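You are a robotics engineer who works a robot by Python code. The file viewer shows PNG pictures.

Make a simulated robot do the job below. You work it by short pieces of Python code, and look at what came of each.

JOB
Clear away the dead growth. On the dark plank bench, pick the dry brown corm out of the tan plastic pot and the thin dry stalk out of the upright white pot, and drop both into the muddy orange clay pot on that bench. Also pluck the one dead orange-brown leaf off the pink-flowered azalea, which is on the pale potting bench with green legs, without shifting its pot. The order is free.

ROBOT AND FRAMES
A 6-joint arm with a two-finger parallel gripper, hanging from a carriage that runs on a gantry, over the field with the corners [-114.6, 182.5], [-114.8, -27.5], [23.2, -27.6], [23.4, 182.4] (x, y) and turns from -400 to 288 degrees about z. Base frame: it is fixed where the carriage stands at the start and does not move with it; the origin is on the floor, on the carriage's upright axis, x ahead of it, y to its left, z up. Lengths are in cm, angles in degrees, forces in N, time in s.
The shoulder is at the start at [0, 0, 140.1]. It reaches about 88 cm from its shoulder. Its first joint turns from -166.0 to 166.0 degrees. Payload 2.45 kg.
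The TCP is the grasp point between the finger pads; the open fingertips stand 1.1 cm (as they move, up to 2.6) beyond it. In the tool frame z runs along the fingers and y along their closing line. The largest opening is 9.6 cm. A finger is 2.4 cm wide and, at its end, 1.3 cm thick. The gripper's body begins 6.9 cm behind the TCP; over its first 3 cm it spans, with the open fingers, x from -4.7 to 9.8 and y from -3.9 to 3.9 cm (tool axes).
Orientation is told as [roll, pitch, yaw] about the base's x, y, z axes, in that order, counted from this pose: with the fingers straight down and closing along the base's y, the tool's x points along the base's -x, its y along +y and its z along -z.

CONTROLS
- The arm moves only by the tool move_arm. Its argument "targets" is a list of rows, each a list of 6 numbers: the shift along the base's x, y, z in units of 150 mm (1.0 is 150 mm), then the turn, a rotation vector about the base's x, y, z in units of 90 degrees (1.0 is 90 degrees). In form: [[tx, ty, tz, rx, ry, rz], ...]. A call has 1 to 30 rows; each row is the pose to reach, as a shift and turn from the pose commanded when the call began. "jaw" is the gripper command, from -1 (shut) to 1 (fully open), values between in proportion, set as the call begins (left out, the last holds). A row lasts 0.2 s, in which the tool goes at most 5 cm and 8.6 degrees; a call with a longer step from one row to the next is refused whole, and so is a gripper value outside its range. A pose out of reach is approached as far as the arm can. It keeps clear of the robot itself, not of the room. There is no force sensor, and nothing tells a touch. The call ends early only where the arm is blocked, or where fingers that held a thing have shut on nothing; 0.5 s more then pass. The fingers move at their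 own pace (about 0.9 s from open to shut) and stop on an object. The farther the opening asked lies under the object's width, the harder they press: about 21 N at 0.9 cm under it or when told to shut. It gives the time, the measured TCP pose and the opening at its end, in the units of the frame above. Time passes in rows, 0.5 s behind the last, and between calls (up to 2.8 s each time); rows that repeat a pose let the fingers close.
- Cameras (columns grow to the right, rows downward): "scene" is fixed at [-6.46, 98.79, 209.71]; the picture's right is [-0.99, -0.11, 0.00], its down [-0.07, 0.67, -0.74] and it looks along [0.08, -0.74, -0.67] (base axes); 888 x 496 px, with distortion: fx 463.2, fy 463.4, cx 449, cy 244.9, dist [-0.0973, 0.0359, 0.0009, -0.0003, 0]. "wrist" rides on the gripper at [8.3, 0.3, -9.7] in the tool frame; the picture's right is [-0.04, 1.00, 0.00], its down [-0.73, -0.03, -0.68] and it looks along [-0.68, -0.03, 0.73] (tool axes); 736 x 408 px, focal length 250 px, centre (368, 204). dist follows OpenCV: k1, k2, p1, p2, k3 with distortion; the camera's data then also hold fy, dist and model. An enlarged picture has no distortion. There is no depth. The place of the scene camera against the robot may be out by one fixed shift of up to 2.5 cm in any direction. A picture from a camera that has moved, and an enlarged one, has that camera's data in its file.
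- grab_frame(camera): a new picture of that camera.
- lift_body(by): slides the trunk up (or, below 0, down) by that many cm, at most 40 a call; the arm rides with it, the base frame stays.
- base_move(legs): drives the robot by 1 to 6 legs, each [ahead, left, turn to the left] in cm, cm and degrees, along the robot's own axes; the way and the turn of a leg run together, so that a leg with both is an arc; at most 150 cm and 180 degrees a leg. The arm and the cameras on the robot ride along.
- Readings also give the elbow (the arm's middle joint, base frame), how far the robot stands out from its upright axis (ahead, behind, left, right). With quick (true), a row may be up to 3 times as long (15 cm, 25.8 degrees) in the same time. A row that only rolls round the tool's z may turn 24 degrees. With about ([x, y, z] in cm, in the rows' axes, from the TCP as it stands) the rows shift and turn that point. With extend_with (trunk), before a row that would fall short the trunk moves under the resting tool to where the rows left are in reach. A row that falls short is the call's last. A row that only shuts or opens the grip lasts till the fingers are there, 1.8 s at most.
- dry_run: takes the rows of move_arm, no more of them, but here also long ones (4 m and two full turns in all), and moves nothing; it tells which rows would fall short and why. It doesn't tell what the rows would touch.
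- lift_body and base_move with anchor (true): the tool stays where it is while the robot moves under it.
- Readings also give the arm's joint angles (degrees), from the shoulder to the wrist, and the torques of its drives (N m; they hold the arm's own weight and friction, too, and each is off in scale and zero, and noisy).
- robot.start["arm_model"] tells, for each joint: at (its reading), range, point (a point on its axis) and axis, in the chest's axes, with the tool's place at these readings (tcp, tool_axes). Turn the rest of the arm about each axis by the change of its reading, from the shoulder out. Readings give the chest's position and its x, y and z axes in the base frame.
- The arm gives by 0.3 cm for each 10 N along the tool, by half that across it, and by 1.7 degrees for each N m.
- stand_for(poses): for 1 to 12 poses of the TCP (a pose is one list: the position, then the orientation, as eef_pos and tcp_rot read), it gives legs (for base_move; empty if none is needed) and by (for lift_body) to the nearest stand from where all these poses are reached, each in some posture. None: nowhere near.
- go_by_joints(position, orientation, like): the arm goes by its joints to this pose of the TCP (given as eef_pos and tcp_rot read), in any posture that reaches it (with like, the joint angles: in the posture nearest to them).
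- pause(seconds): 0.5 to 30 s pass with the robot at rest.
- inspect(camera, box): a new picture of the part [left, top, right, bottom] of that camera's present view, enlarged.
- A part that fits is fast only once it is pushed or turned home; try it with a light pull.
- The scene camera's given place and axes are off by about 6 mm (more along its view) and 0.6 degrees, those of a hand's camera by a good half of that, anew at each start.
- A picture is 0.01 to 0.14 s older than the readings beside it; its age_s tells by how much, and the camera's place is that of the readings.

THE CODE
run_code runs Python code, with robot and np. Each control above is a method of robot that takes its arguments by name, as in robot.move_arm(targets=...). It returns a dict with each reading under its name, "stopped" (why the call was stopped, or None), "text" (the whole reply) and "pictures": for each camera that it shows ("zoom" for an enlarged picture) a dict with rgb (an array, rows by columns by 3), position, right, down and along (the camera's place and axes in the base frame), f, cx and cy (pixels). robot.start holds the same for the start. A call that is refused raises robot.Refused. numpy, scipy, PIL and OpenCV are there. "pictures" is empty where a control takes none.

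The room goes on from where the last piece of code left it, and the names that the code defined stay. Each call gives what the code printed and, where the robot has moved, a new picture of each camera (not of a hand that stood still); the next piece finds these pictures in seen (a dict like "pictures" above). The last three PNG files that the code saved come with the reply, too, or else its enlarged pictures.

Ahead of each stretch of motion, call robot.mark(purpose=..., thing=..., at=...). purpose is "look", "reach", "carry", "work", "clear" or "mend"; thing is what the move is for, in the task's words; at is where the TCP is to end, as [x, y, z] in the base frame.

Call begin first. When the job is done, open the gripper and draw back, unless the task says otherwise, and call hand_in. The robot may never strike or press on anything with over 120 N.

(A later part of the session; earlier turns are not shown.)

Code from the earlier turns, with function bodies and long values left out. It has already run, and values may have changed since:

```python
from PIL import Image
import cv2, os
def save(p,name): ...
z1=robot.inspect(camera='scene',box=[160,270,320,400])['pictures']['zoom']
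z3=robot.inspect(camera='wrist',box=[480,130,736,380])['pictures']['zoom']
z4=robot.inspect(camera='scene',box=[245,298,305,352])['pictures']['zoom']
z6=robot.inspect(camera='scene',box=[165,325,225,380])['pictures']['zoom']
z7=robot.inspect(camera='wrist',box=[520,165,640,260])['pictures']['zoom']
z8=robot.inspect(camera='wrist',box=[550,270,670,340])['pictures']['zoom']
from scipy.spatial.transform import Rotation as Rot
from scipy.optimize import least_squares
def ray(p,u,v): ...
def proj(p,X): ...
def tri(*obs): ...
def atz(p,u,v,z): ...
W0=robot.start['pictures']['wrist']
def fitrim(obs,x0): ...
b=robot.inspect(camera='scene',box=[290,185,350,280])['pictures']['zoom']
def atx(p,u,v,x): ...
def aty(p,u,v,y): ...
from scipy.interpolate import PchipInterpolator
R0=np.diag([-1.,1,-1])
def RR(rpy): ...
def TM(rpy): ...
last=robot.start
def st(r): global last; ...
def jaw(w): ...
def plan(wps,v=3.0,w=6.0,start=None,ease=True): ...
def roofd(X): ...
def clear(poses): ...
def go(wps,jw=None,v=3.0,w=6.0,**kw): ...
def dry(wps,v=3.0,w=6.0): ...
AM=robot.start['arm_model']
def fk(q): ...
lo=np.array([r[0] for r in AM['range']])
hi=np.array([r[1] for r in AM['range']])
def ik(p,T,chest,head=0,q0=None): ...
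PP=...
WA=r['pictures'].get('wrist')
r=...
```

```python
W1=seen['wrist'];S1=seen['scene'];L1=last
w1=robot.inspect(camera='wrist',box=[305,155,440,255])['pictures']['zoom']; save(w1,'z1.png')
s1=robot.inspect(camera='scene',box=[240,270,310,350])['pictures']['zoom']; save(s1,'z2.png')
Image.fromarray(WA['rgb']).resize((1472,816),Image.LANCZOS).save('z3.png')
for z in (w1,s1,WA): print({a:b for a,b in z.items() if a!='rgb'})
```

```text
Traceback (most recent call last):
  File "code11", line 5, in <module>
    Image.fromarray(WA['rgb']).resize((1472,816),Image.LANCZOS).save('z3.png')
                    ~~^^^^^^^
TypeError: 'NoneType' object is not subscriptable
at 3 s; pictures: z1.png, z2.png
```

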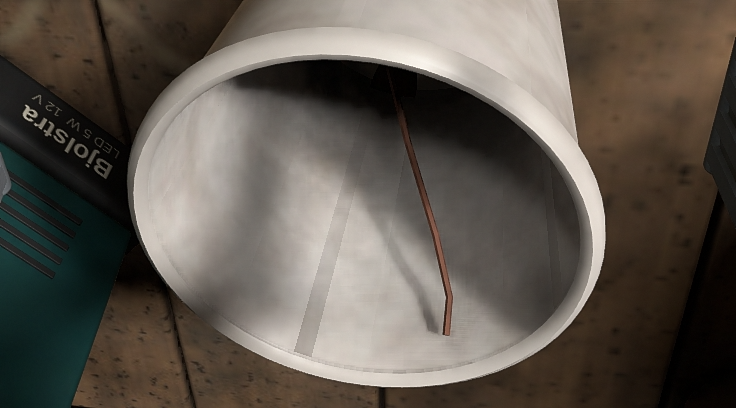

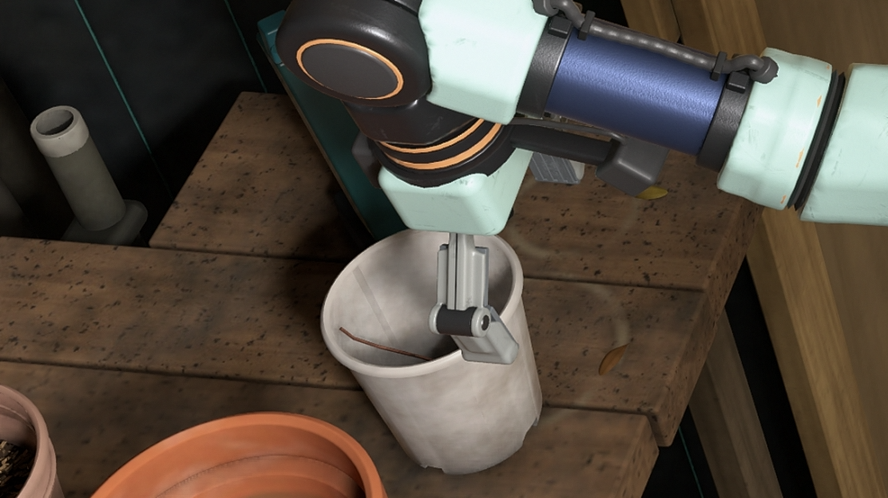

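```python
print('tip',tri((w1,446,335),(z7,299,319)),tri((w1,446,335),(z4,292,232)))
print('kink',tri((w1,450,297),(z7,291,285)),tri((w1,450,297),(z4,311,246)))
print('white',fitrim([(w1,[(127,190),(150,262),(220,335),(300,372),(400,387),(500,370),(570,320),(605,235)]),(z7,[(565,160),(540,230),(470,293),(380,338),(290,366),(245,372)])],[65,5,85,5]))
f1=robot.inspect(camera='wrist',box=[200,150,320,270])['pictures']['zoom']; save(f1,'z1.png')
f2=robot.inspect(camera='wrist',box=[420,145,540,265])['pictures']['zoom']; save(f2,'z2.png')
w1b=robot.inspect(camera='wrist',box=[160,30,400,160])['pictures']['zoom']; save(w1b,'z3.png')
T=TM(last['tcp_rot']);P=np.array(last['eef_pos'])
print(proj(f1,[P+T@[x,-4.8,1.1] for x in (-1.1,1.1)]),proj(f2,[P+T@[x,4.8,1.1] for x in (-1.1,1.1)]))
print(T.T@(W1['position']-P),T.T@W1['right'],T.T@W1['along'])
```

```text
tip (array([68.16, 11.16, 90.03]), [0.02, 0.02]) (array([66.85, 11.6 , 90.25]), [0.74, 0.74])
kink (array([67.67, 11.17, 89.2 ]), [0.01, 0.01]) (array([66.42, 11.57, 89.41]), [0.73, 0.73])
white (array([64.15,  9.24, 91.  ,  5.14]), np.float64(0.10333302330771854))
[[454.27 167.  ]
 [416.26  58.28]] [[279.79 168.13]
 [308.74  55.34]]
[ 8.25  0.31 -9.64] [-0.04  1.    0.  ] [-0.68 -0.03  0.73]
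at 3 s; pictures: z1.png, z2.png, z3.png
```

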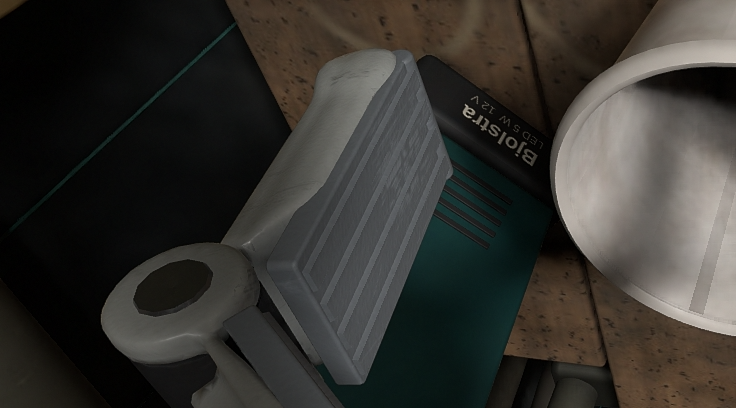

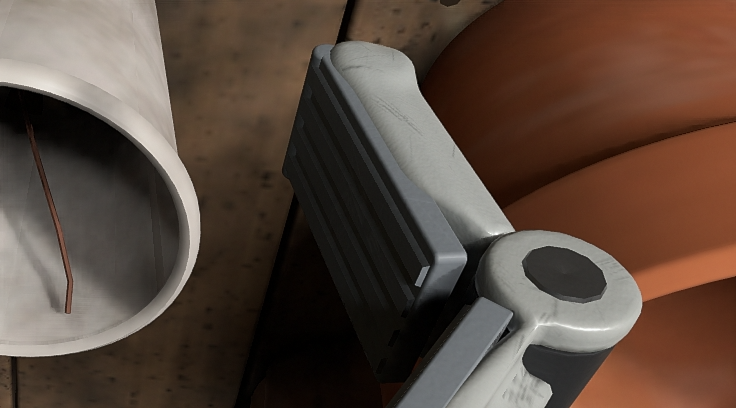

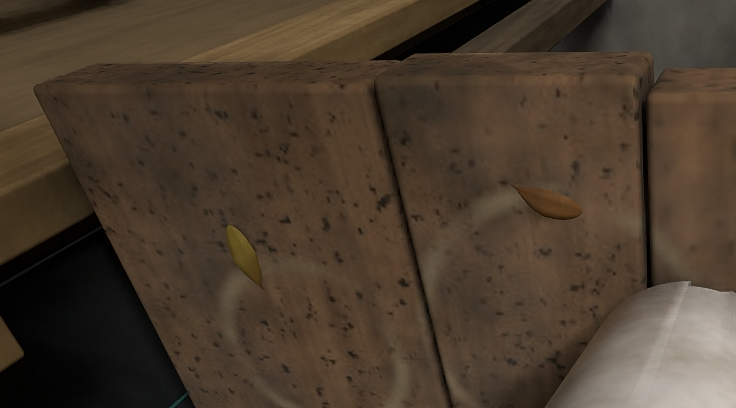

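```python
def polytri(pa,uv,pb,poly):
    poly=np.array(poly,float);best=None
    for i in range(len(poly)-1):
        for t in np.linspace(0,1,60):
            q=poly[i]*(1-t)+poly[i+1]*t
            o1,d1=ray(pa,*uv);o2,d2=ray(pb,*q);n=np.cross(d1,d2);e=abs((o1-o2)@n)/np.linalg.norm(n)
            if best is None or e<best[0]: best=(e,q)
    return tri((pa,*uv),(pb,*best[1])),best[1]
pw=[(446,335),(450,297),(436,235),(418,175),(402,120),(388,72)]
for uv in [(265,235),(245,200),(227,169)]: print(polytri(z7,uv,w1,pw))
Yl=tri((w1b,244,256),(z3,188,24));Ol=tri((w1b,549,202),(W0,502,126));print(Yl,Ol)
G=[(tri((w1,446,335),(z7,299,319))[0],z4,(292,232)),(tri((w1,450,297),(z7,291,285))[0],z4,(311,246)),(Yl[0],z4,(745,32)),(Ol[0],z4,(692,277)),(np.array([51.41,-17.1,98.87]),b,(484,337))]
def fixs(p,x):
    R=Rot.from_rotvec(x[3:],degrees=True).as_matrix();q=dict(p)
    q['position']=np.array(p['position'])+x[:3]
    for k in('right','down','along'): q[k]=R@np.array(p[k])
    return q
def rs(x):
    r=[]
    for X,p,uv in G:
        o,d=ray(fixs(p,x),*uv); r+=list(np.cross(X-o,d)/0.15)
    return np.r_[r,x[:3]/1.3,x[3:]/0.4]
sol=least_squares(rs,np.zeros(6));SX=sol.x;print(SX,sol.fun*0.15)
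Z4=fixs(z4,SX)
for uv in [(350,258),(390,268),(425,277)]: print(polytri(Z4,uv,w1,pw))
print('corm',tri((fixs(z6,SX),371,266),(z8,320,215)))
print('tan',fitrim([(fixs(z6,SX),[(233,255),(260,170),(330,105),(420,60),(490,50),(570,68),(615,130)]),(z8,[(641,190),(600,245),(480,300),(350,335),(220,351),(120,340)])],[85,15,85,6]))
print('orange',fitrim([(fixs(z1,SX),[(348,355),(365,305),(410,266),(470,248),(520,258),(548,300)]),(z3,[(608,238),(625,258),(680,260),(730,252)]),(W1,[(560,326),(620,327),(680,317),(730,296)])],[70,25,85,7]))
print('torch',tri((fixs(z1,SX),570,42),(z3,235,234)))
```

```text
((array([66.82, 10.69, 88.  ]), [0.0, 0.0]), array([436.71, 238.15]))
((array([66.19, 10.27, 87.17]), [0.0, 0.0]), array([424.41, 196.36]))
((array([65.64,  9.9 , 86.41]), [0.0, 0.0]), array([413.66, 160.08]))
(array([60.12, -8.37, 79.9 ]), [0.01, 0.01]) (array([57.9 ,  4.29, 79.93]), [0.07, 0.07])
[ 0.95 -0.36 -0.22 -0.15 -0.32 -0.01] [ 0.01  0.01  0.   -0.04 -0.02 -0.    0.13  0.04  0.04 -0.01  0.03 -0.03
 -0.1  -0.04 -0.01  0.11 -0.04 -0.03 -0.06 -0.12 -0.  ]
((array([66.71, 10.7 , 88.1 ]), [0.0, 0.0]), array([436.71, 238.15]))
((array([65.8 , 10.06, 86.8 ]), [0.0, 0.0]), array([418., 175.]))
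((array([64.99,  9.5 , 85.66]), [0.0, 0.0]), array([402.27, 120.93]))
corm (array([86.12, 25.99, 90.31]), [0.19, 0.19])
tan (array([84.18, 24.14, 92.55,  6.17]), np.float64(0.2827424704186372))
orange (array([66.26, 27.03, 94.03,  7.64]), np.float64(0.17478272554717478))
torch (array([70.1 , -5.5 , 92.89]), [0.31, 0.31])
at 3 s; pictures: none, as the robot has not moved
```

```python
def toolpt(p,u,v,axis,val,L=None):
    L=L or last
    T=TM(L['tcp_rot']);P=np.array(L['eef_pos']);o,d=ray(p,u,v);o=T.T@(o-P);d=T.T@d
    return o+d*(val-o[axis])/d[axis]
for uv in [(410,52),(452,172),(362,383),(298,262)]: print('pad',toolpt(f1,*uv,1,-4.8))
for x in (1.2,1.4):
  for uv in [(173,288),(101,320),(130,268),(190,243),(255,275),(160,365),(222,243),(290,130),(318,75),(350,52)]: print(x,uv,toolpt(f1,*uv,0,x))
print(toolpt(f2,565,273,0,1.3),toolpt(f2,642,300,0,1.3))
S=fixs(s1,SX)
print('knuckle',tri((S,484,322),(f2,565,273)))
X=tri((S,484,322),(f2,565,273))[0];print(TM(last['tcp_rot']).T@(X-last['eef_pos']))
for uv in [(484,322),(434,318),(440,248),(486,250),(465,358),(513,362)]: print(toolpt(S,*uv,2,-3.2))
```

```text
pad [ 1.3  -4.8   0.97]
pad [-1.08 -4.8   0.96]
pad [-0.79 -4.8  -3.4 ]
pad [ 1.41 -4.8  -3.31]
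1.2 (173, 288) [ 1.2  -6.24 -3.46]
1.2 (101, 320) [ 1.2  -6.82 -3.9 ]
1.2 (130, 268) [ 1.2  -6.9  -3.15]
1.2 (190, 243) [ 1.2  -6.38 -2.77]
1.2 (255, 275) [ 1.2  -5.38 -3.3 ]
1.2 (160, 365) [ 1.2  -5.86 -4.5 ]
1.2 (222, 243) [ 1.2  -5.99 -2.78]
1.2 (290, 130) [ 1.2  -6.   -0.68]
1.2 (318, 75) [ 1.2  -6.09  0.6 ]
1.2 (350, 52) [ 1.2  -5.81  1.18]
1.4 (173, 288) [ 1.4  -6.05 -3.64]
1.4 (101, 320) [ 1.4  -6.61 -4.06]
1.4 (130, 268) [ 1.4  -6.69 -3.33]
1.4 (190, 243) [ 1.4  -6.19 -2.97]
1.4 (255, 275) [ 1.4  -5.22 -3.48]
1.4 (160, 365) [ 1.4  -5.68 -4.65]
1.4 (222, 243) [ 1.4  -5.81 -2.98]
1.4 (290, 130) [ 1.4  -5.82 -0.94]
1.4 (318, 75) [ 1.4  -5.91  0.3 ]
1.4 (350, 52) [ 1.4  -5.64  0.87]
[ 1.3   6.21 -3.49] [ 1.3   6.8  -3.88]
knuckle (array([55.26, 17.02, 99.48]), [0.17, 0.17])
[ 1.35  5.99 -3.75]
[ 0.91  5.62 -3.2 ]
[-1.66  5.66 -3.2 ]
[-2.75  1.78 -3.2 ]
[-0.39  1.65 -3.2 ]
[ 0.65  7.64 -3.2 ]
[ 3.08  7.6  -3.2 ]
at 3 s; pictures: none, as the robot has not moved
```

```python
WC=np.array([64.15,9.24])
def potclear(tip,rpy,w):
    T=TM(rpy);out=[]
    for (hx,dy,dz) in [(1.2,1.3,0),(1.2,1.3,-1),(1.3,2.0,-4.0),(1.3,2.2,-4.6)]:
        m=9
        for sx in(-1,1):
            for sy in(-1,1):
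                X=np.array(tip)+T@[sx*hx,sy*(w/2+dy),dz]
                m=min(m,3.35+1.35*min(1,(X[2]-80)/11)-np.hypot(*(X[:2]-WC)))
        out.append(m)
    return np.array(out)
stalk=np.array([[64.99,9.5,85.6],[65.64,9.9,86.41],[66.19,10.27,87.17],[66.82,10.69,88.0],[67.67,11.17,89.2]])
for tip,rpy in [([65.7,9.95,86.0],[0,0,33]),([65.7,9.95,86.0],[-2,-5,33]),([65.8,10.0,86.1],[-3,-6,32])]:
    T=TM(rpy);print(potclear(tip,rpy,1.8),roofd(tip-T[:,2]*24.75),tip-T[:,2]*2.55);print((stalk-tip)@T)
wp=[([61.5,10,96.5],[-8,0,17]),([65,9.6,94.8],[-6,-2,32])]
dry(wp)
r=go(wp,jw=1.8)
```

```text
[0.3  0.42 0.24 0.16] 10.926079734219266 [65.7   9.95 88.55]
[[ 0.84  0.01  0.4 ]
 [ 0.08 -0.01 -0.41]
 [-0.59  0.   -1.17]
 [-1.34  0.01 -2.  ]
 [-2.32 -0.05 -3.2 ]]
[0.33 0.54 0.61 0.58] 10.662472402509046 [65.47  9.9  88.54]
[[ 0.87  0.02  0.32]
 [ 0.04 -0.02 -0.41]
 [-0.68 -0.04 -1.11]
 [-1.51 -0.05 -1.87]
 [-2.59 -0.15 -2.98]]
[0.28 0.52 0.64 0.58] 10.807255376335668 [65.5   9.97 88.63]
[[ 1.    0.03  0.4 ]
 [ 0.16 -0.02 -0.33]
 [-0.58 -0.03 -1.01]
 [-1.42 -0.05 -1.76]
 [-2.52 -0.15 -2.85]]
7 rows; roof [[ 8.73  8.51  8.24  7.95  7.81  7.78  7.77]
 [15.2  15.07 14.94 14.82 14.88 15.04 15.18]]
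every row is in reach
t 5.2 stopped None pos [65.08, 9.66, 94.89] rot [-6.0, -1.7, 32.1] w 1.75 
 q [-0.8, 34.3, 0.0, 70.2, -4.3, -99.8, -32.3] tau [-1.64, 16.91, 0.82, 7.91, -0.15, -0.02, 0.45] base [9.98, 10.5, -0.1] chest [9.93, 10.64, 140.06] elbow [32.89, 10.86, 112.95]
at 5 s; pictures: scene, wrist
```

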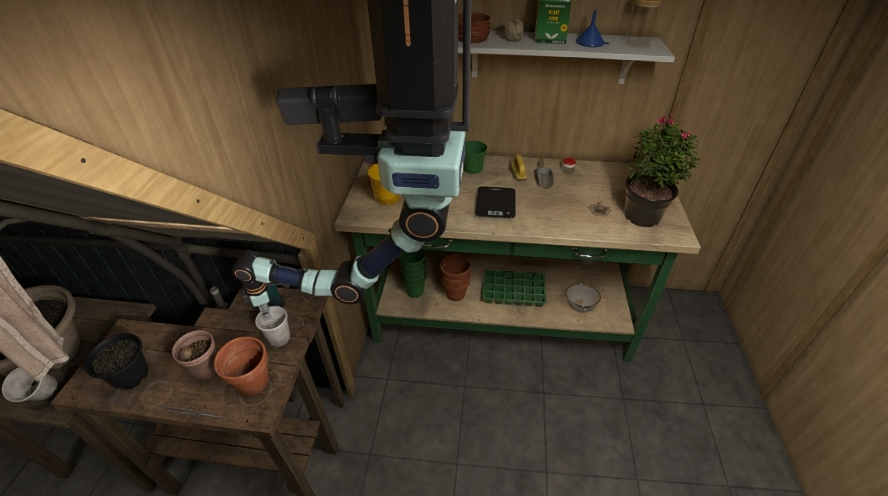

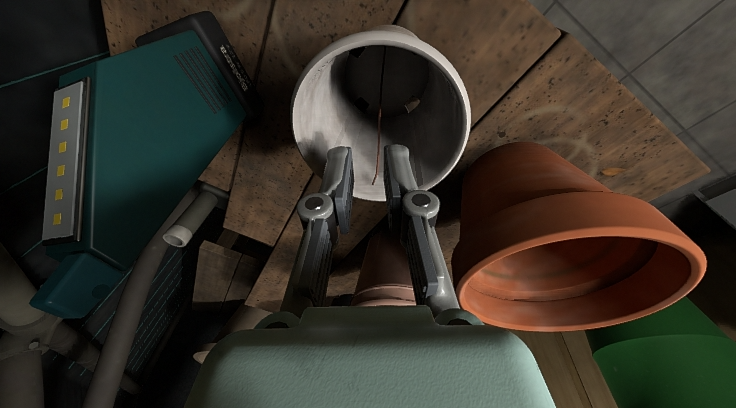

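```python
W2=seen['wrist'];L2=last
w2=robot.inspect(camera='wrist',box=[280,20,480,220])['pictures']['zoom']
def overlay(p,pts,name,scale=2,gamma=0.7):
    im=(255*(np.asarray(p['rgb'])/255.)**gamma).astype('uint8');im=cv2.resize(im,None,fx=scale,fy=scale,interpolation=cv2.INTER_CUBIC)
    if len(pts):
        for u,v in proj(p,np.array(pts)): cv2.circle(im,(int(u*scale),int(v*scale)),3,(0,255,255),1)
    Image.fromarray(im).save(name)
def ring(c,z,r,n=36): return [[c[0]+r*np.cos(a),c[1]+r*np.sin(a),z] for a in np.linspace(0,2*np.pi,n,endpoint=False)]
overlay(w2,list(stalk)+[[68.16,11.16,90.03],[61.3,7,80.5]]+ring(WC,91,5.14),'z1.png')
overlay(W2,ring([66.26,27.03],94.03,7.64)+ring([84.18,24.14],92.55,6.17),'z2.png')
print(toolpt(W2,351,147,1,-0.88),toolpt(W2,351,147,0,1.2))
```

```text
[ 1.54 -0.88  2.03] [ 1.2  -0.94  2.63]
at 5 s; pictures: z1.png, z2.png
```

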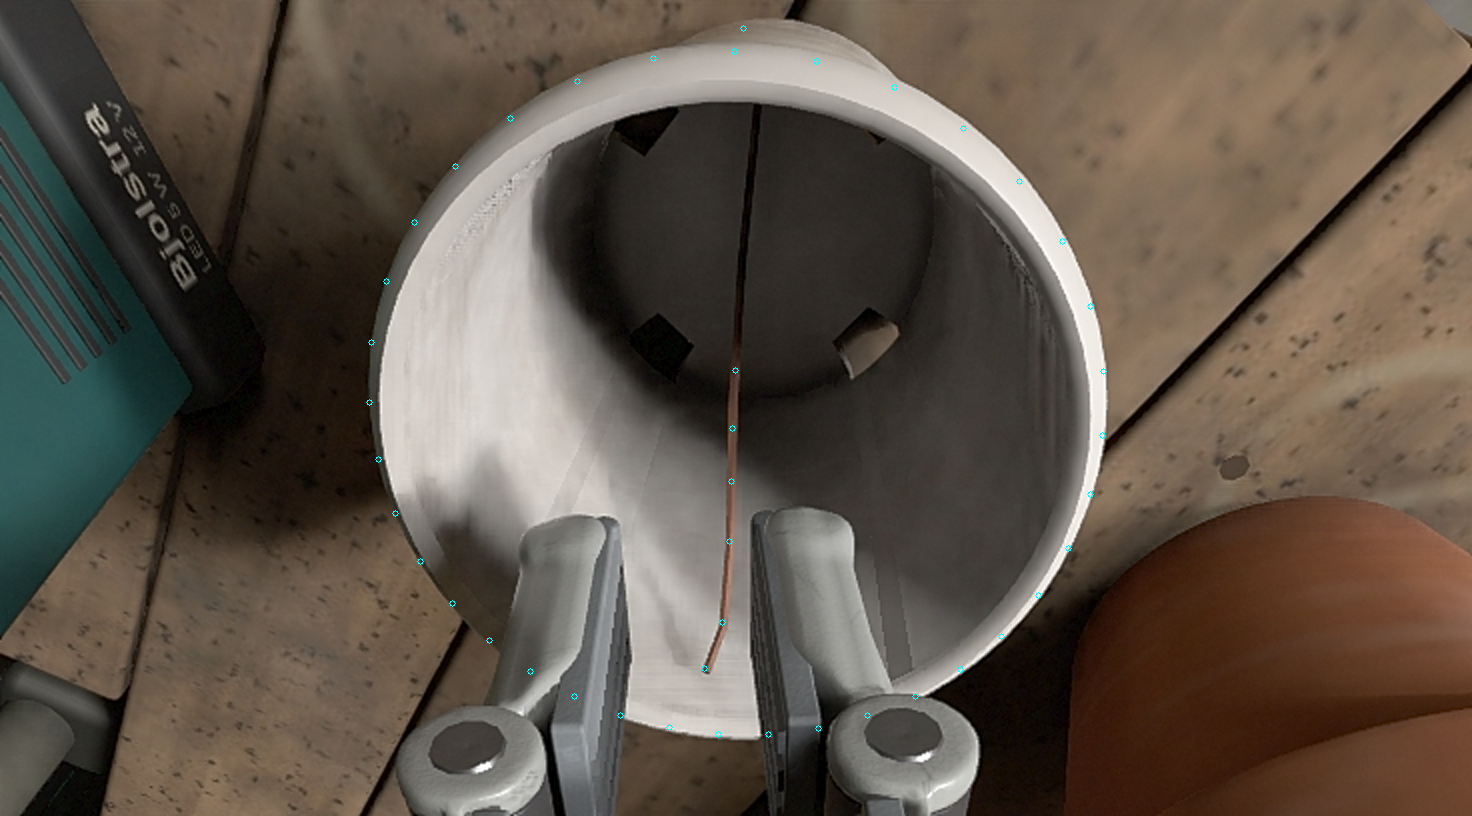

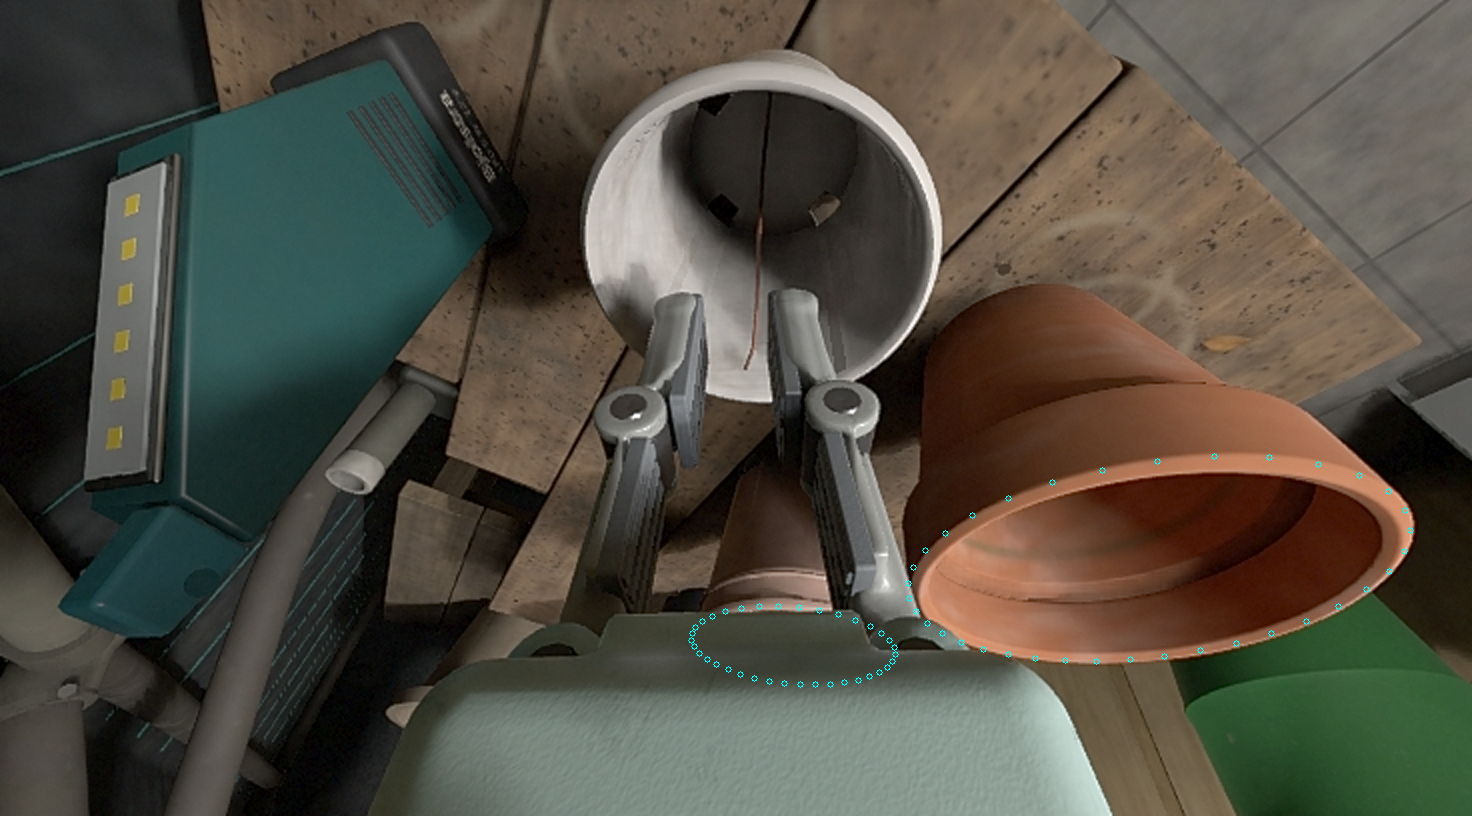

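```python
robot.mark(purpose='reach',thing='thin dry stalk in the white pot',at=[65.45,9.9,88.55])
r=go([([65.45,9.9,88.55],[-2,-5,33])],v=1.6)
wpre=robot.inspect(camera='wrist',box=[268,90,468,290])['pictures']['zoom'];overlay(wpre,stalk,'z1.png',1)
if not r['stopped'] and np.linalg.norm(np.array(r['eef_pos'])-[65.45,9.9,88.55])<0.4:
    r=st(robot.move_arm(targets=[[0]*6],jaw=-1))
    wg=robot.inspect(camera='wrist',box=[268,90,468,290])['pictures']['zoom'];overlay(wg,stalk,'z2.png',1)
```

```text
t 6.6 stopped None pos [65.34, 9.86, 88.38] rot [-2.1, -5.2, 33.1] w 1.75 
 q [1.2, 33.8, 0.0, 58.9, 1.3, -87.3, -34.2] tau [-1.72, 16.88, 0.92, 7.96, 0.16, -0.08, 0.44] base [9.98, 10.5, -0.1] chest [9.93, 10.63, 140.06] elbow [32.55, 10.17, 112.83]
t 7.3 stopped None pos [65.34, 9.88, 88.4] rot [-2.1, -5.3, 33.1] w 0.39 
 q [1.2, 33.8, 0.0, 59.0, 1.3, -87.3, -34.2] tau [-1.52, 16.8, 0.73, 8.03, 0.08, -0.03, 0.41] base [9.98, 10.5, -0.1] chest [9.93, 10.64, 140.06] elbow [32.47, 10.24, 112.81]
at 7 s; pictures: scene, wrist, z1.png, z2.png
```

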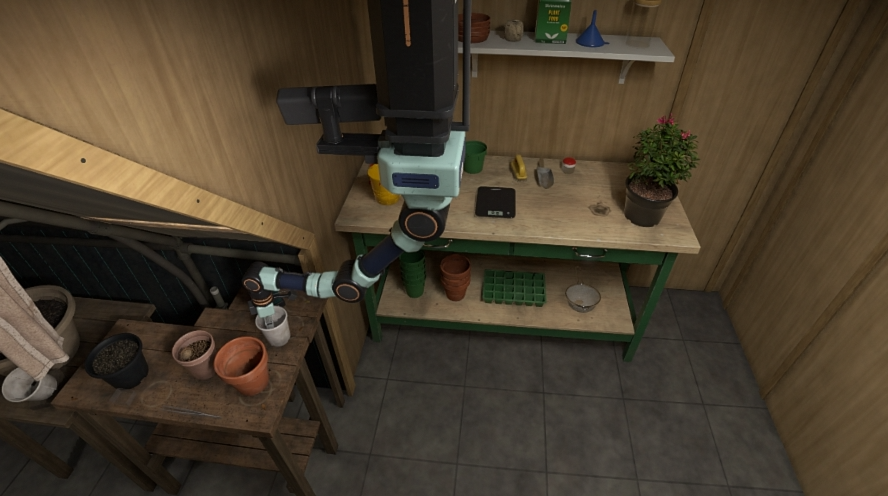

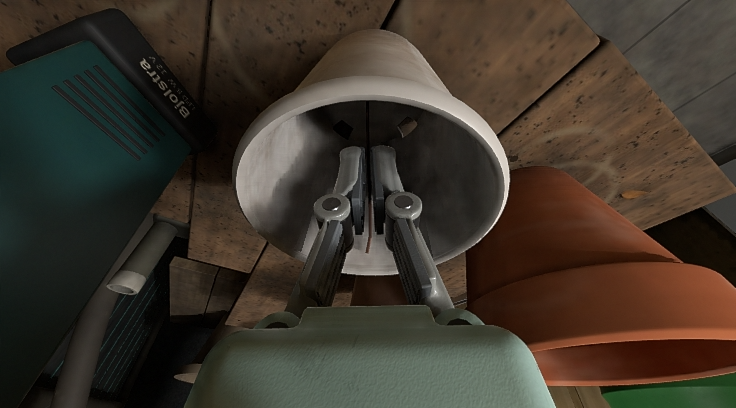

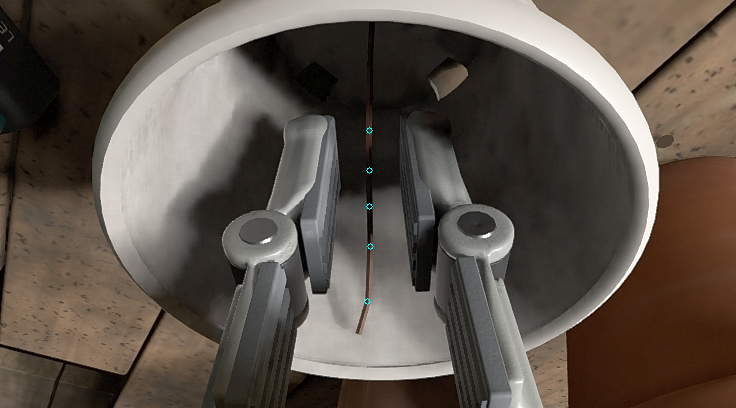

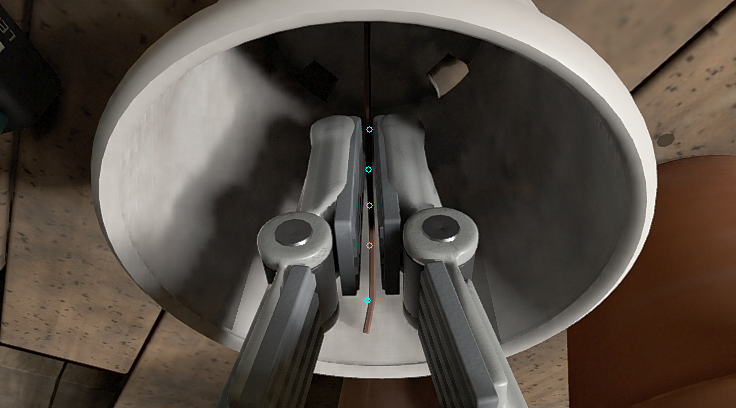

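```python
Rg=RR(last['tcp_rot']);Pg=np.array(last['eef_pos']);Tg=TM(last['tcp_rot'])
Bt=Tg.T@(np.array([61.3,7.0,80.3])-Pg);Tt=Tg.T@(np.array([68.16,11.16,90.03])-Pg)
def rx(a): return (Rot.from_euler('x',a,degrees=True)*Rg).as_euler('xyz',degrees=True).tolist()
wp=[([65.1,10.2,93],rx(-5)),([66,13.2,99.3],rx(-14)),([66.7,20,103.5],rx(-10)),([67.7,28,103],rx(0))]
rows,poses=plan(wp,v=2.5,w=5)
for p,T in poses: print(p,p+T@Bt,round(np.hypot(*((p+T@Bt)[:2]-WC)),2),round(np.hypot(*((p+T@Tt)[:2]-WC)),2))
c=clear(poses);print(c)
d=robot.dry_run(targets=rows)['text'];print(d)
if c[0].min()>6.5 and 'every row' in d:
    robot.mark(purpose='carry',thing='thin dry stalk to the orange clay pot',at=[67.7,28,93])
    r=st(robot.move_arm(targets=rows))
    a=robot.inspect(camera='scene',box=[170,270,320,400])['pictures']['zoom']; save(a,'z1.png')
```

```text
[65.22  9.91 89.63] [61.18  6.85 81.59] 3.81 4.37
[65.13 10.01 91.19] [61.09  6.73 83.25] 3.96 4.36
[65.1 10.2 93. ] [61.06  6.63 85.18] 4.05 4.46
[65.25 10.71 95.03] [61.21  6.71 87.42] 3.88 4.91
[65.61 11.73 97.2 ] [61.57  7.25 89.86] 3.26 5.91
[65.97 13.06 99.13] [61.93  8.31 91.97] 2.4 7.17
[ 66.21  14.73 100.86] [62.17 10.03 93.66] 2.13 8.62
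[ 66.41  16.87 102.47] [62.37 12.33 95.17] 3.57 10.53
[ 66.61  19.14 103.41] [62.57 14.81 95.98] 5.79 12.62
[ 66.84  21.26 103.5 ] [62.8  17.17 95.94] 8.04 14.62
[ 67.09  23.28 103.46] [63.05 19.49 95.75] 10.31 16.54
[ 67.32  25.14 103.36] [63.28 21.68 95.49] 12.47 18.31
[ 67.53  26.74 103.19] [63.49 23.6  95.19] 14.38 19.83
[ 67.7  28.  103. ] [63.66 25.12 94.9 ] 15.89 21.03
[[10.27  9.8   9.37  9.38  9.91 10.33 10.28 10.4  10.93 11.88 12.7  13.41
  14.04 14.56]
 [18.33 17.58 16.81 16.28 16.15 16.18 16.21 16.56 17.39 18.65 19.87 20.99
  21.99 22.81]]
every row is in reach
t 10.7 stopped None pos [67.77, 28.02, 102.93] rot [-2.2, -5.2, 32.9] w 0.39 
 q [-17.1, 46.9, 0.0, 62.3, -0.7, -103.6, -16.0] tau [-1.36, 19.76, 0.8, 7.7, 0.0, -0.03, 0.35] base [9.98, 10.5, -0.1] chest [9.93, 10.64, 140.06] elbow [36.8, 19.01, 118.23]
at 11 s; pictures: scene, wrist, z1.png
```

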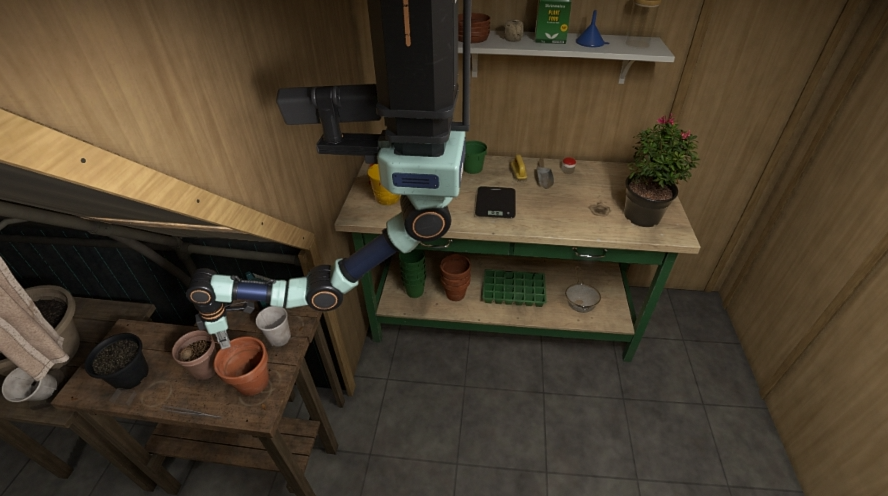

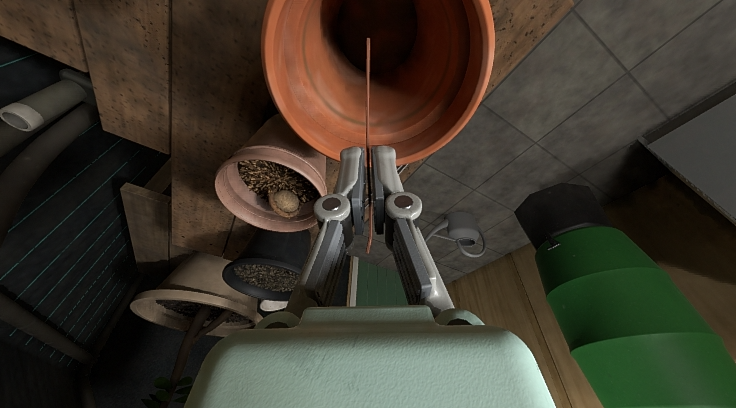

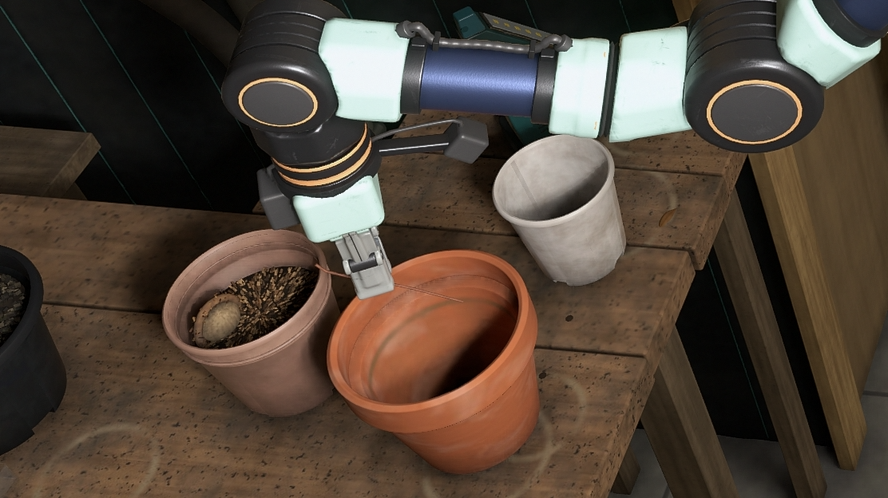

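```python
W3=seen['wrist']
print(tri((W3,369,39),(fixs(a,SX),461,301)))
c3=robot.inspect(camera='wrist',box=[210,140,330,240])['pictures']['zoom'];overlay(c3,ring([84.18,24.14],92.55,6.17)+[[86.12,25.99,90.31]],'z1.png',2)
r=go([([67.6,27.9,93],rx(0))],v=2.5)
if not r['stopped']:
    robot.mark(purpose='clear',thing='thin dry stalk',at=[67.6,27.9,93])
    r=st(robot.move_arm(targets=[[0]*6],jaw=jaw(4.2)))
```

```text
(array([63.82, 25.4 , 95.49]), [0.0, 0.0])
t 12.1 stopped None pos [67.52, 27.88, 93.18] rot [-1.9, -5.4, 33.3] w 0.39 
 q [-16.9, 44.4, 0.0, 48.6, -0.3, -87.2, -16.6] tau [-1.48, 19.85, 0.76, 8.03, 0.03, 0.06, 0.43] base [9.98, 10.5, -0.1] chest [9.92, 10.64, 140.06] elbow [36.09, 18.52, 117.18]
t 12.9 stopped None pos [67.53, 27.88, 93.21] rot [-1.9, -5.5, 33.3] w 4.21 
 q [-16.9, 44.3, 0.0, 48.8, -0.3, -87.3, -16.5] tau [-1.56, 20.14, 0.95, 7.8, 0.06, 0.04, 0.4] base [9.98, 10.5, -0.1] chest [9.93, 10.64, 140.06] elbow [36.09, 18.52, 117.18]
at 13 s; pictures: scene, wrist, z1.png
```

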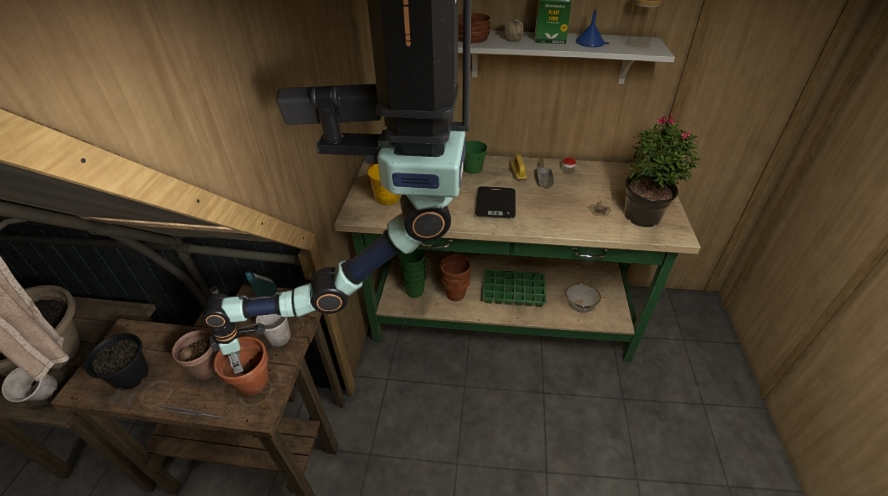

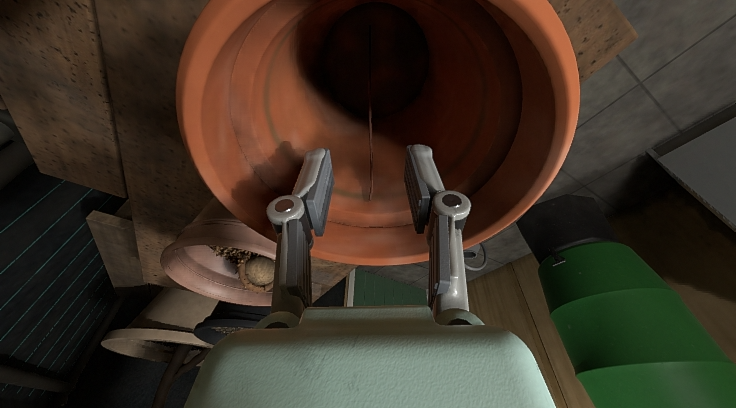

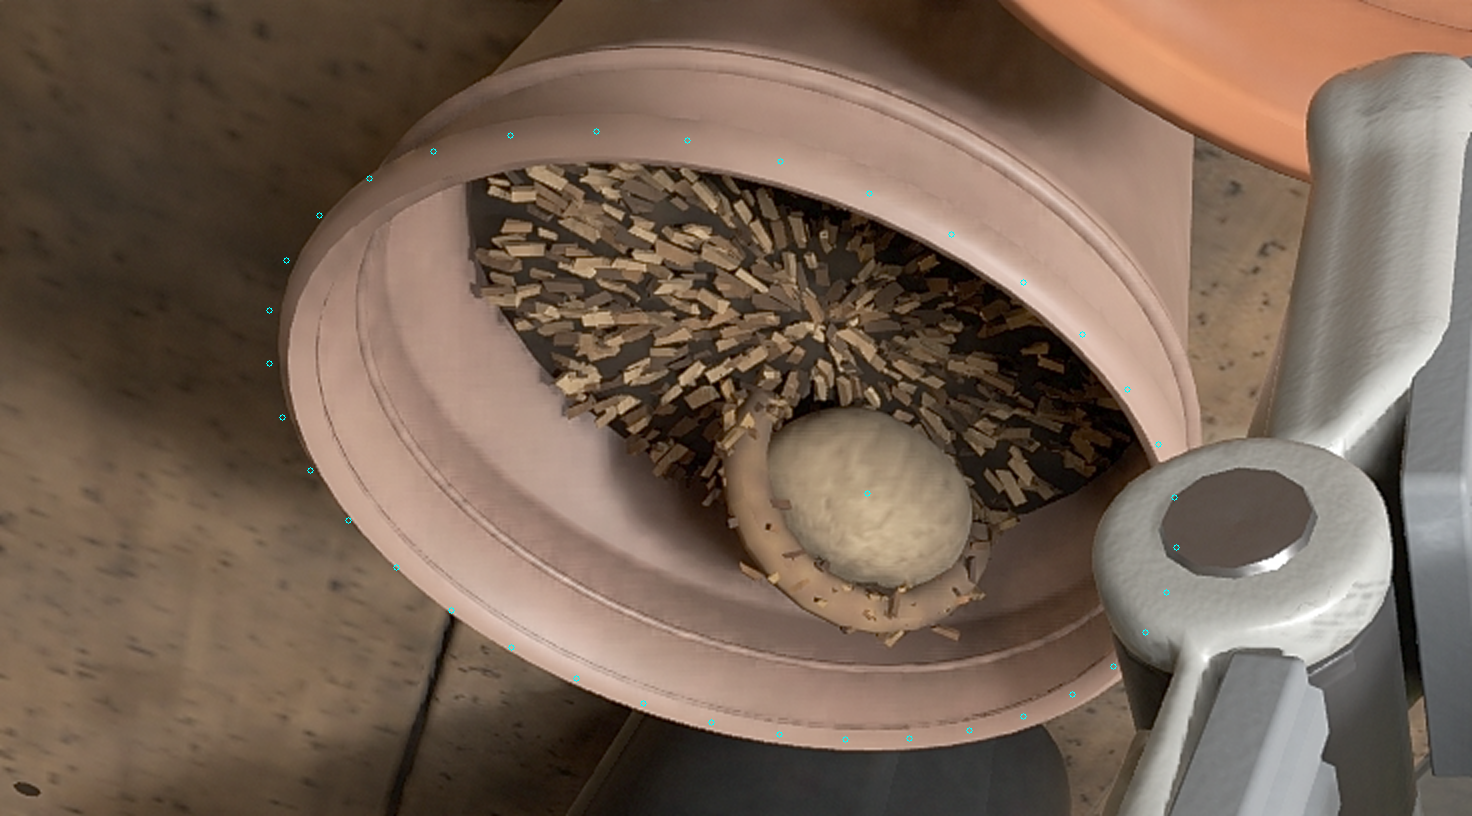

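```python
c4=robot.inspect(camera='wrist',box=[205,235,305,305])['pictures']['zoom'];overlay(c4,[],'z1.png',2)
overlay(z6,[],'z2.png',2);overlay(z8,[],'z3.png',2)
```

```text
at 13 s; pictures: z1.png, z2.png, z3.png
```

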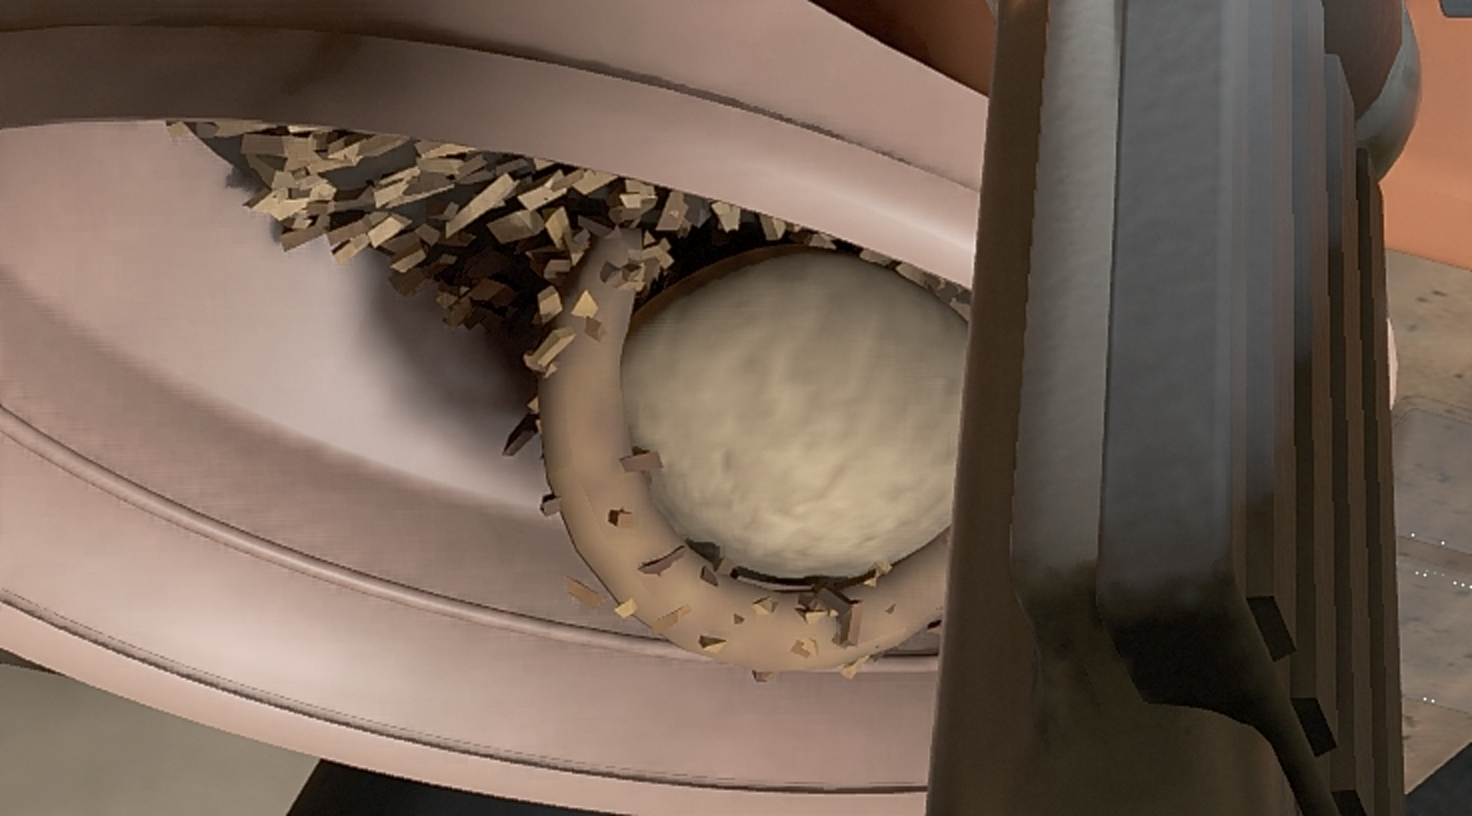

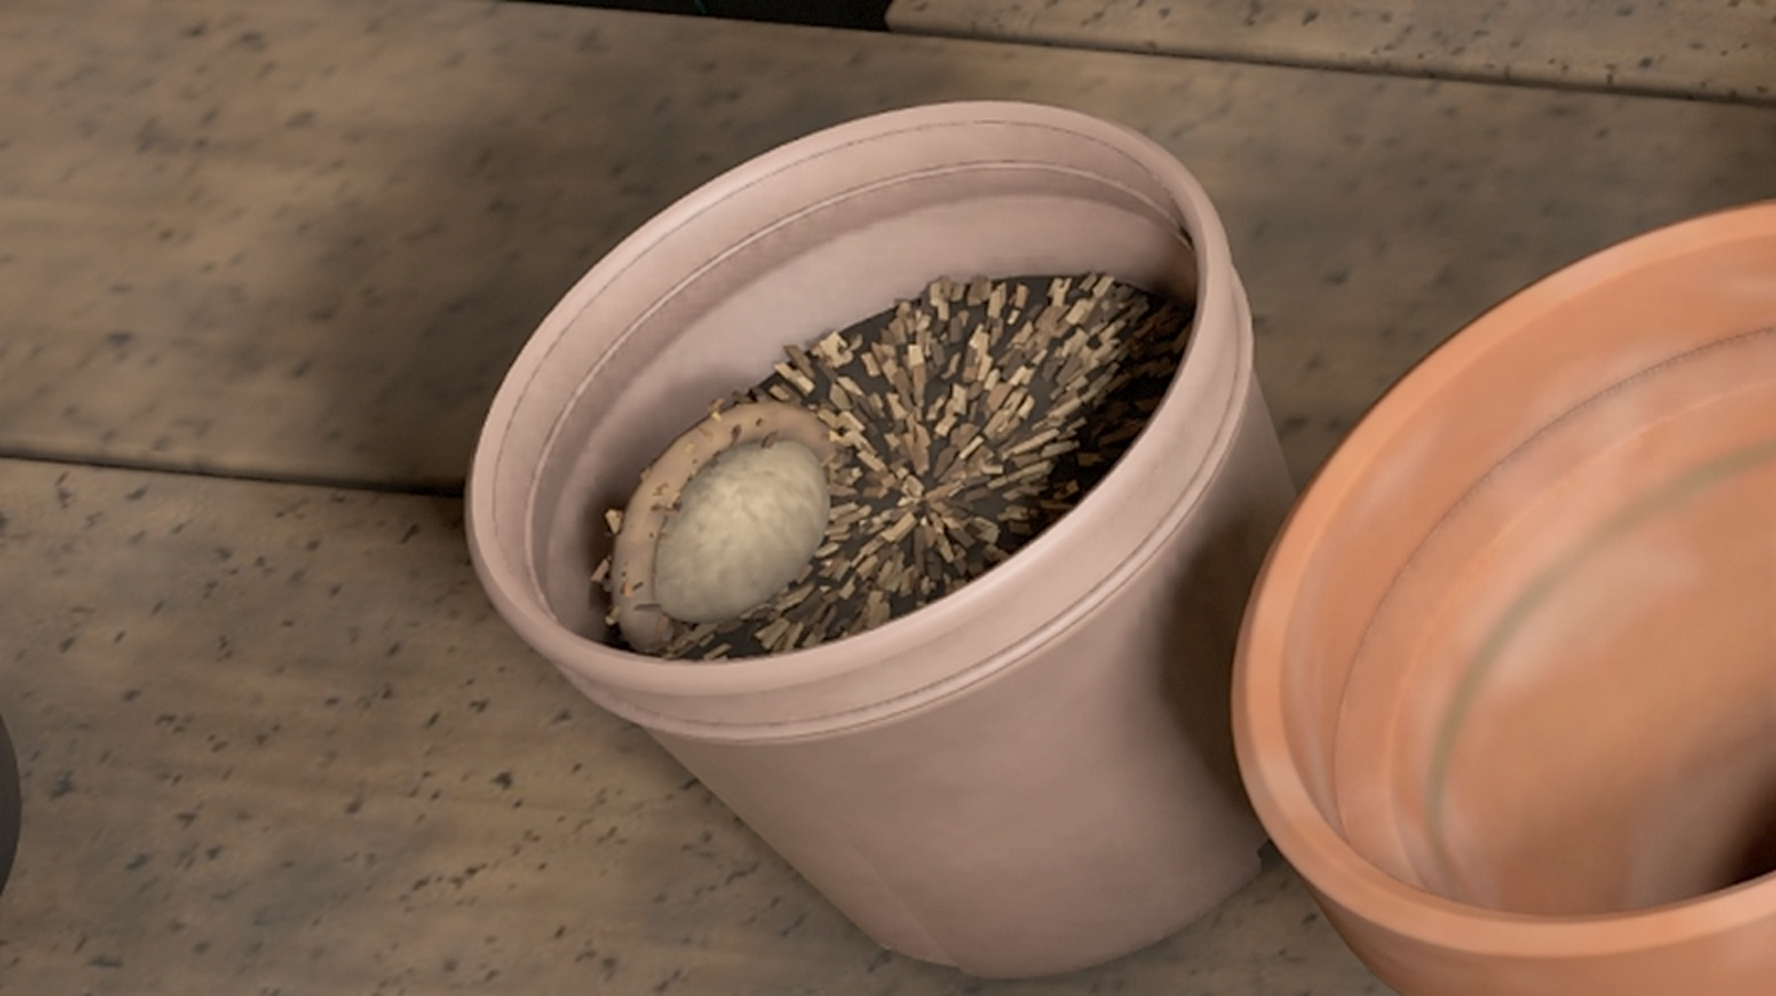

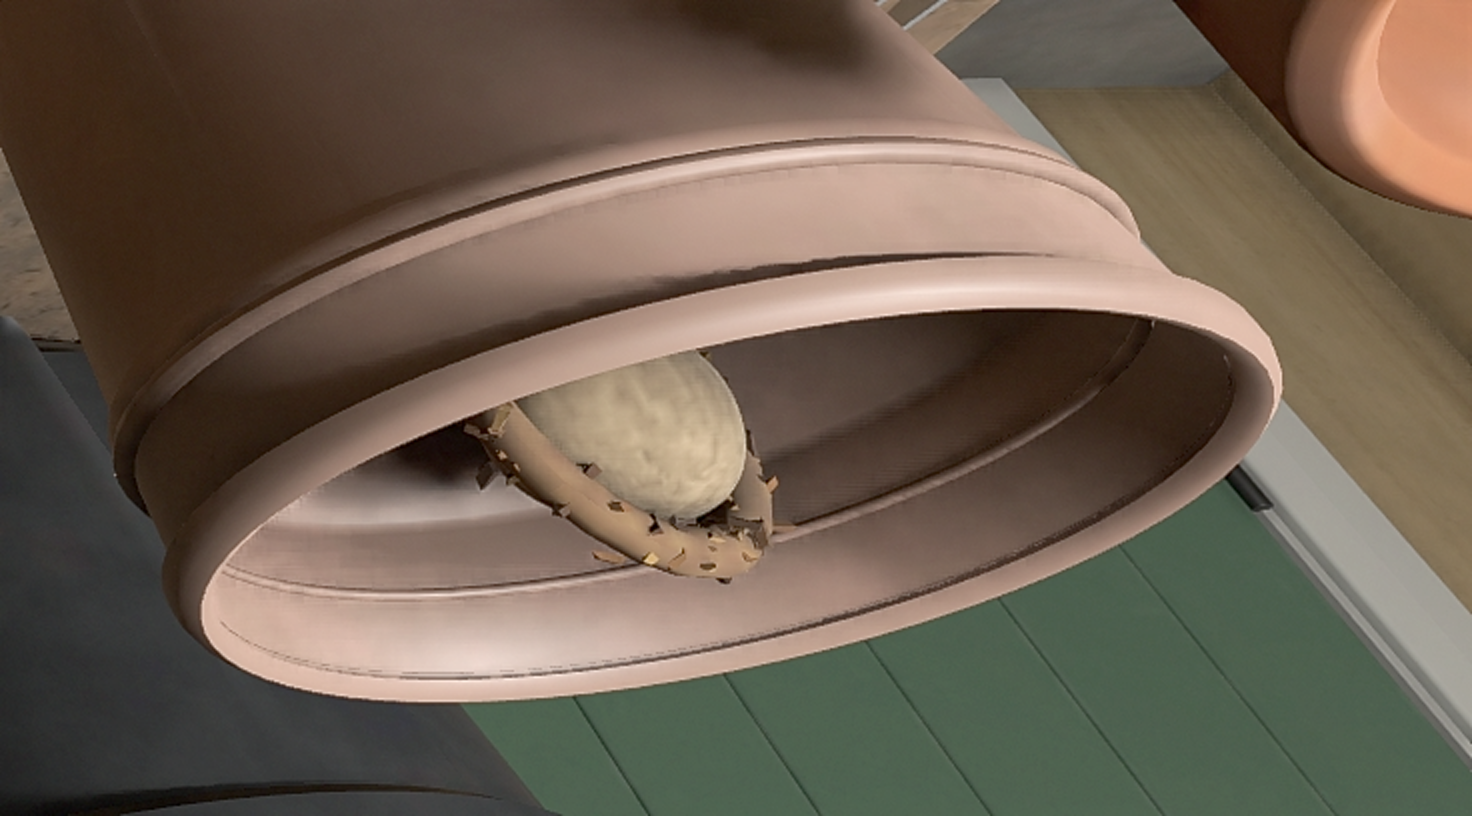

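```python
Z6=fixs(z6,SX)
def h(p,u,v): return (p,u/2,v/2)
fl={'A':[h(c3,781,503),h(c4,641,461),h(z8,590,470)],
'B':[h(c3,768,526),h(c4,620,516),h(z8,615,507)],
'Y':[h(c3,773,579),h(c4,625,607),h(z8,651,559)],
'top':[h(c3,848,631),h(c4,762,677),h(z8,725,581)],
'C':[h(c3,745,421),h(c4,585,304),h(z8,505,410)],
'D':[h(c3,766,411),h(c4,630,272)],
'soilc':[h(c3,822,325),h(Z6,925,505)],
'E':[h(c3,947,633),h(Z6,600,572)],
'soil2':[h(c3,570,413),h(c4,287,243)],
}
FP={k:tri(*v) for k,v in fl.items()}
for k in FP: print(k,FP[k])
sil=[(c3,[(850,407),(900,418),(945,455),(970,505),(960,555),(925,582),(880,588),(820,565),(780,515),(768,465),(790,422)]),
(c4,[(625,340),(690,282),(800,247),(880,262),(950,305),(945,530),(880,567),(810,578),(720,555),(660,505),(622,410)]),
(z8,[(700,355),(735,400),(746,450),(730,495),(690,517),(640,505),(560,450),(520,403)])]
sil2=[(Z6,[(780,441),(820,462),(829,505),(812,555),(770,598),(715,622),(670,615),(654,575),(668,520),(705,468),(740,447)])]
def eres(x):
    c=x[:3];A=np.diag(1/x[3:6])@Rot.from_rotvec(x[6:9]).as_matrix().T;r=[]
    for i,(p,pts) in enumerate(sil+sil2):
        off=x[9+3*i:12+3*i]
        for u,v in pts:
            o,d=ray(p,u/2,v/2);o=A@(o+off-c);d=A@d;d/=np.linalg.norm(d);r.append(np.linalg.norm(np.cross(o,d))-1)
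    return np.r_[r,0.1*x[9:]]
s=least_squares(eres,np.r_[86,26,90,1.2,1.7,1.4,0,0,0.5,np.zeros(12)]);print(s.x,np.abs(s.fun).max());print(Rot.from_rotvec(s.x[6:9]).as_matrix().T)
EC=s.x
print('tan',fitrim([(c3,[(u/2,v/2) for u,v in [(280,350),(330,490),(450,610),(650,712),(870,750),(1050,712)]]),(c4,[(u/2,v/2) for u,v in [(0,640),(200,722),(400,782)]]),(z8,[(641,190),(600,245),(480,300),(350,335),(220,351),(120,340)])],[85,15,85,6]))
```

```text
A (array([86.15, 24.76, 91.06]), [0.06, 0.06, 0.02])
B (array([86.11, 24.73, 91.6 ]), [0.03, 0.03, 0.01])
Y (array([86.51, 25.07, 92.18]), [0.05, 0.05, 0.02])
top (array([87.08, 26.38, 92.27]), [0.07, 0.07, 0.01])
C (array([85.7 , 23.84, 90.19]), [0.06, 0.11, 0.14])
D (array([86.03, 24.09, 89.53]), [0.03, 0.03])
soilc (array([84.01, 24.41, 89.09]), [0.13, 0.13])
E (array([86.99, 27.94, 91.63]), [0.06, 0.06])
soil2 (array([88.46, 21.35, 88.97]), [0.06, 0.06])
[86.14 25.97 90.2   0.66  1.71  1.41 -0.    0.24 -0.24  0.02 -0.09 -0.13
 -0.15  0.02 -0.    0.06  0.09  0.03  0.07 -0.02  0.1 ] 0.04988614257941926
[[ 0.94 -0.24 -0.24]
 [ 0.23  0.97 -0.03]
 [ 0.24 -0.03  0.97]]
tan (array([84.45, 24.19, 92.56,  6.12]), np.float64(0.3627820614133155))
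at 13 s; pictures: none, as the robot has not moved
```

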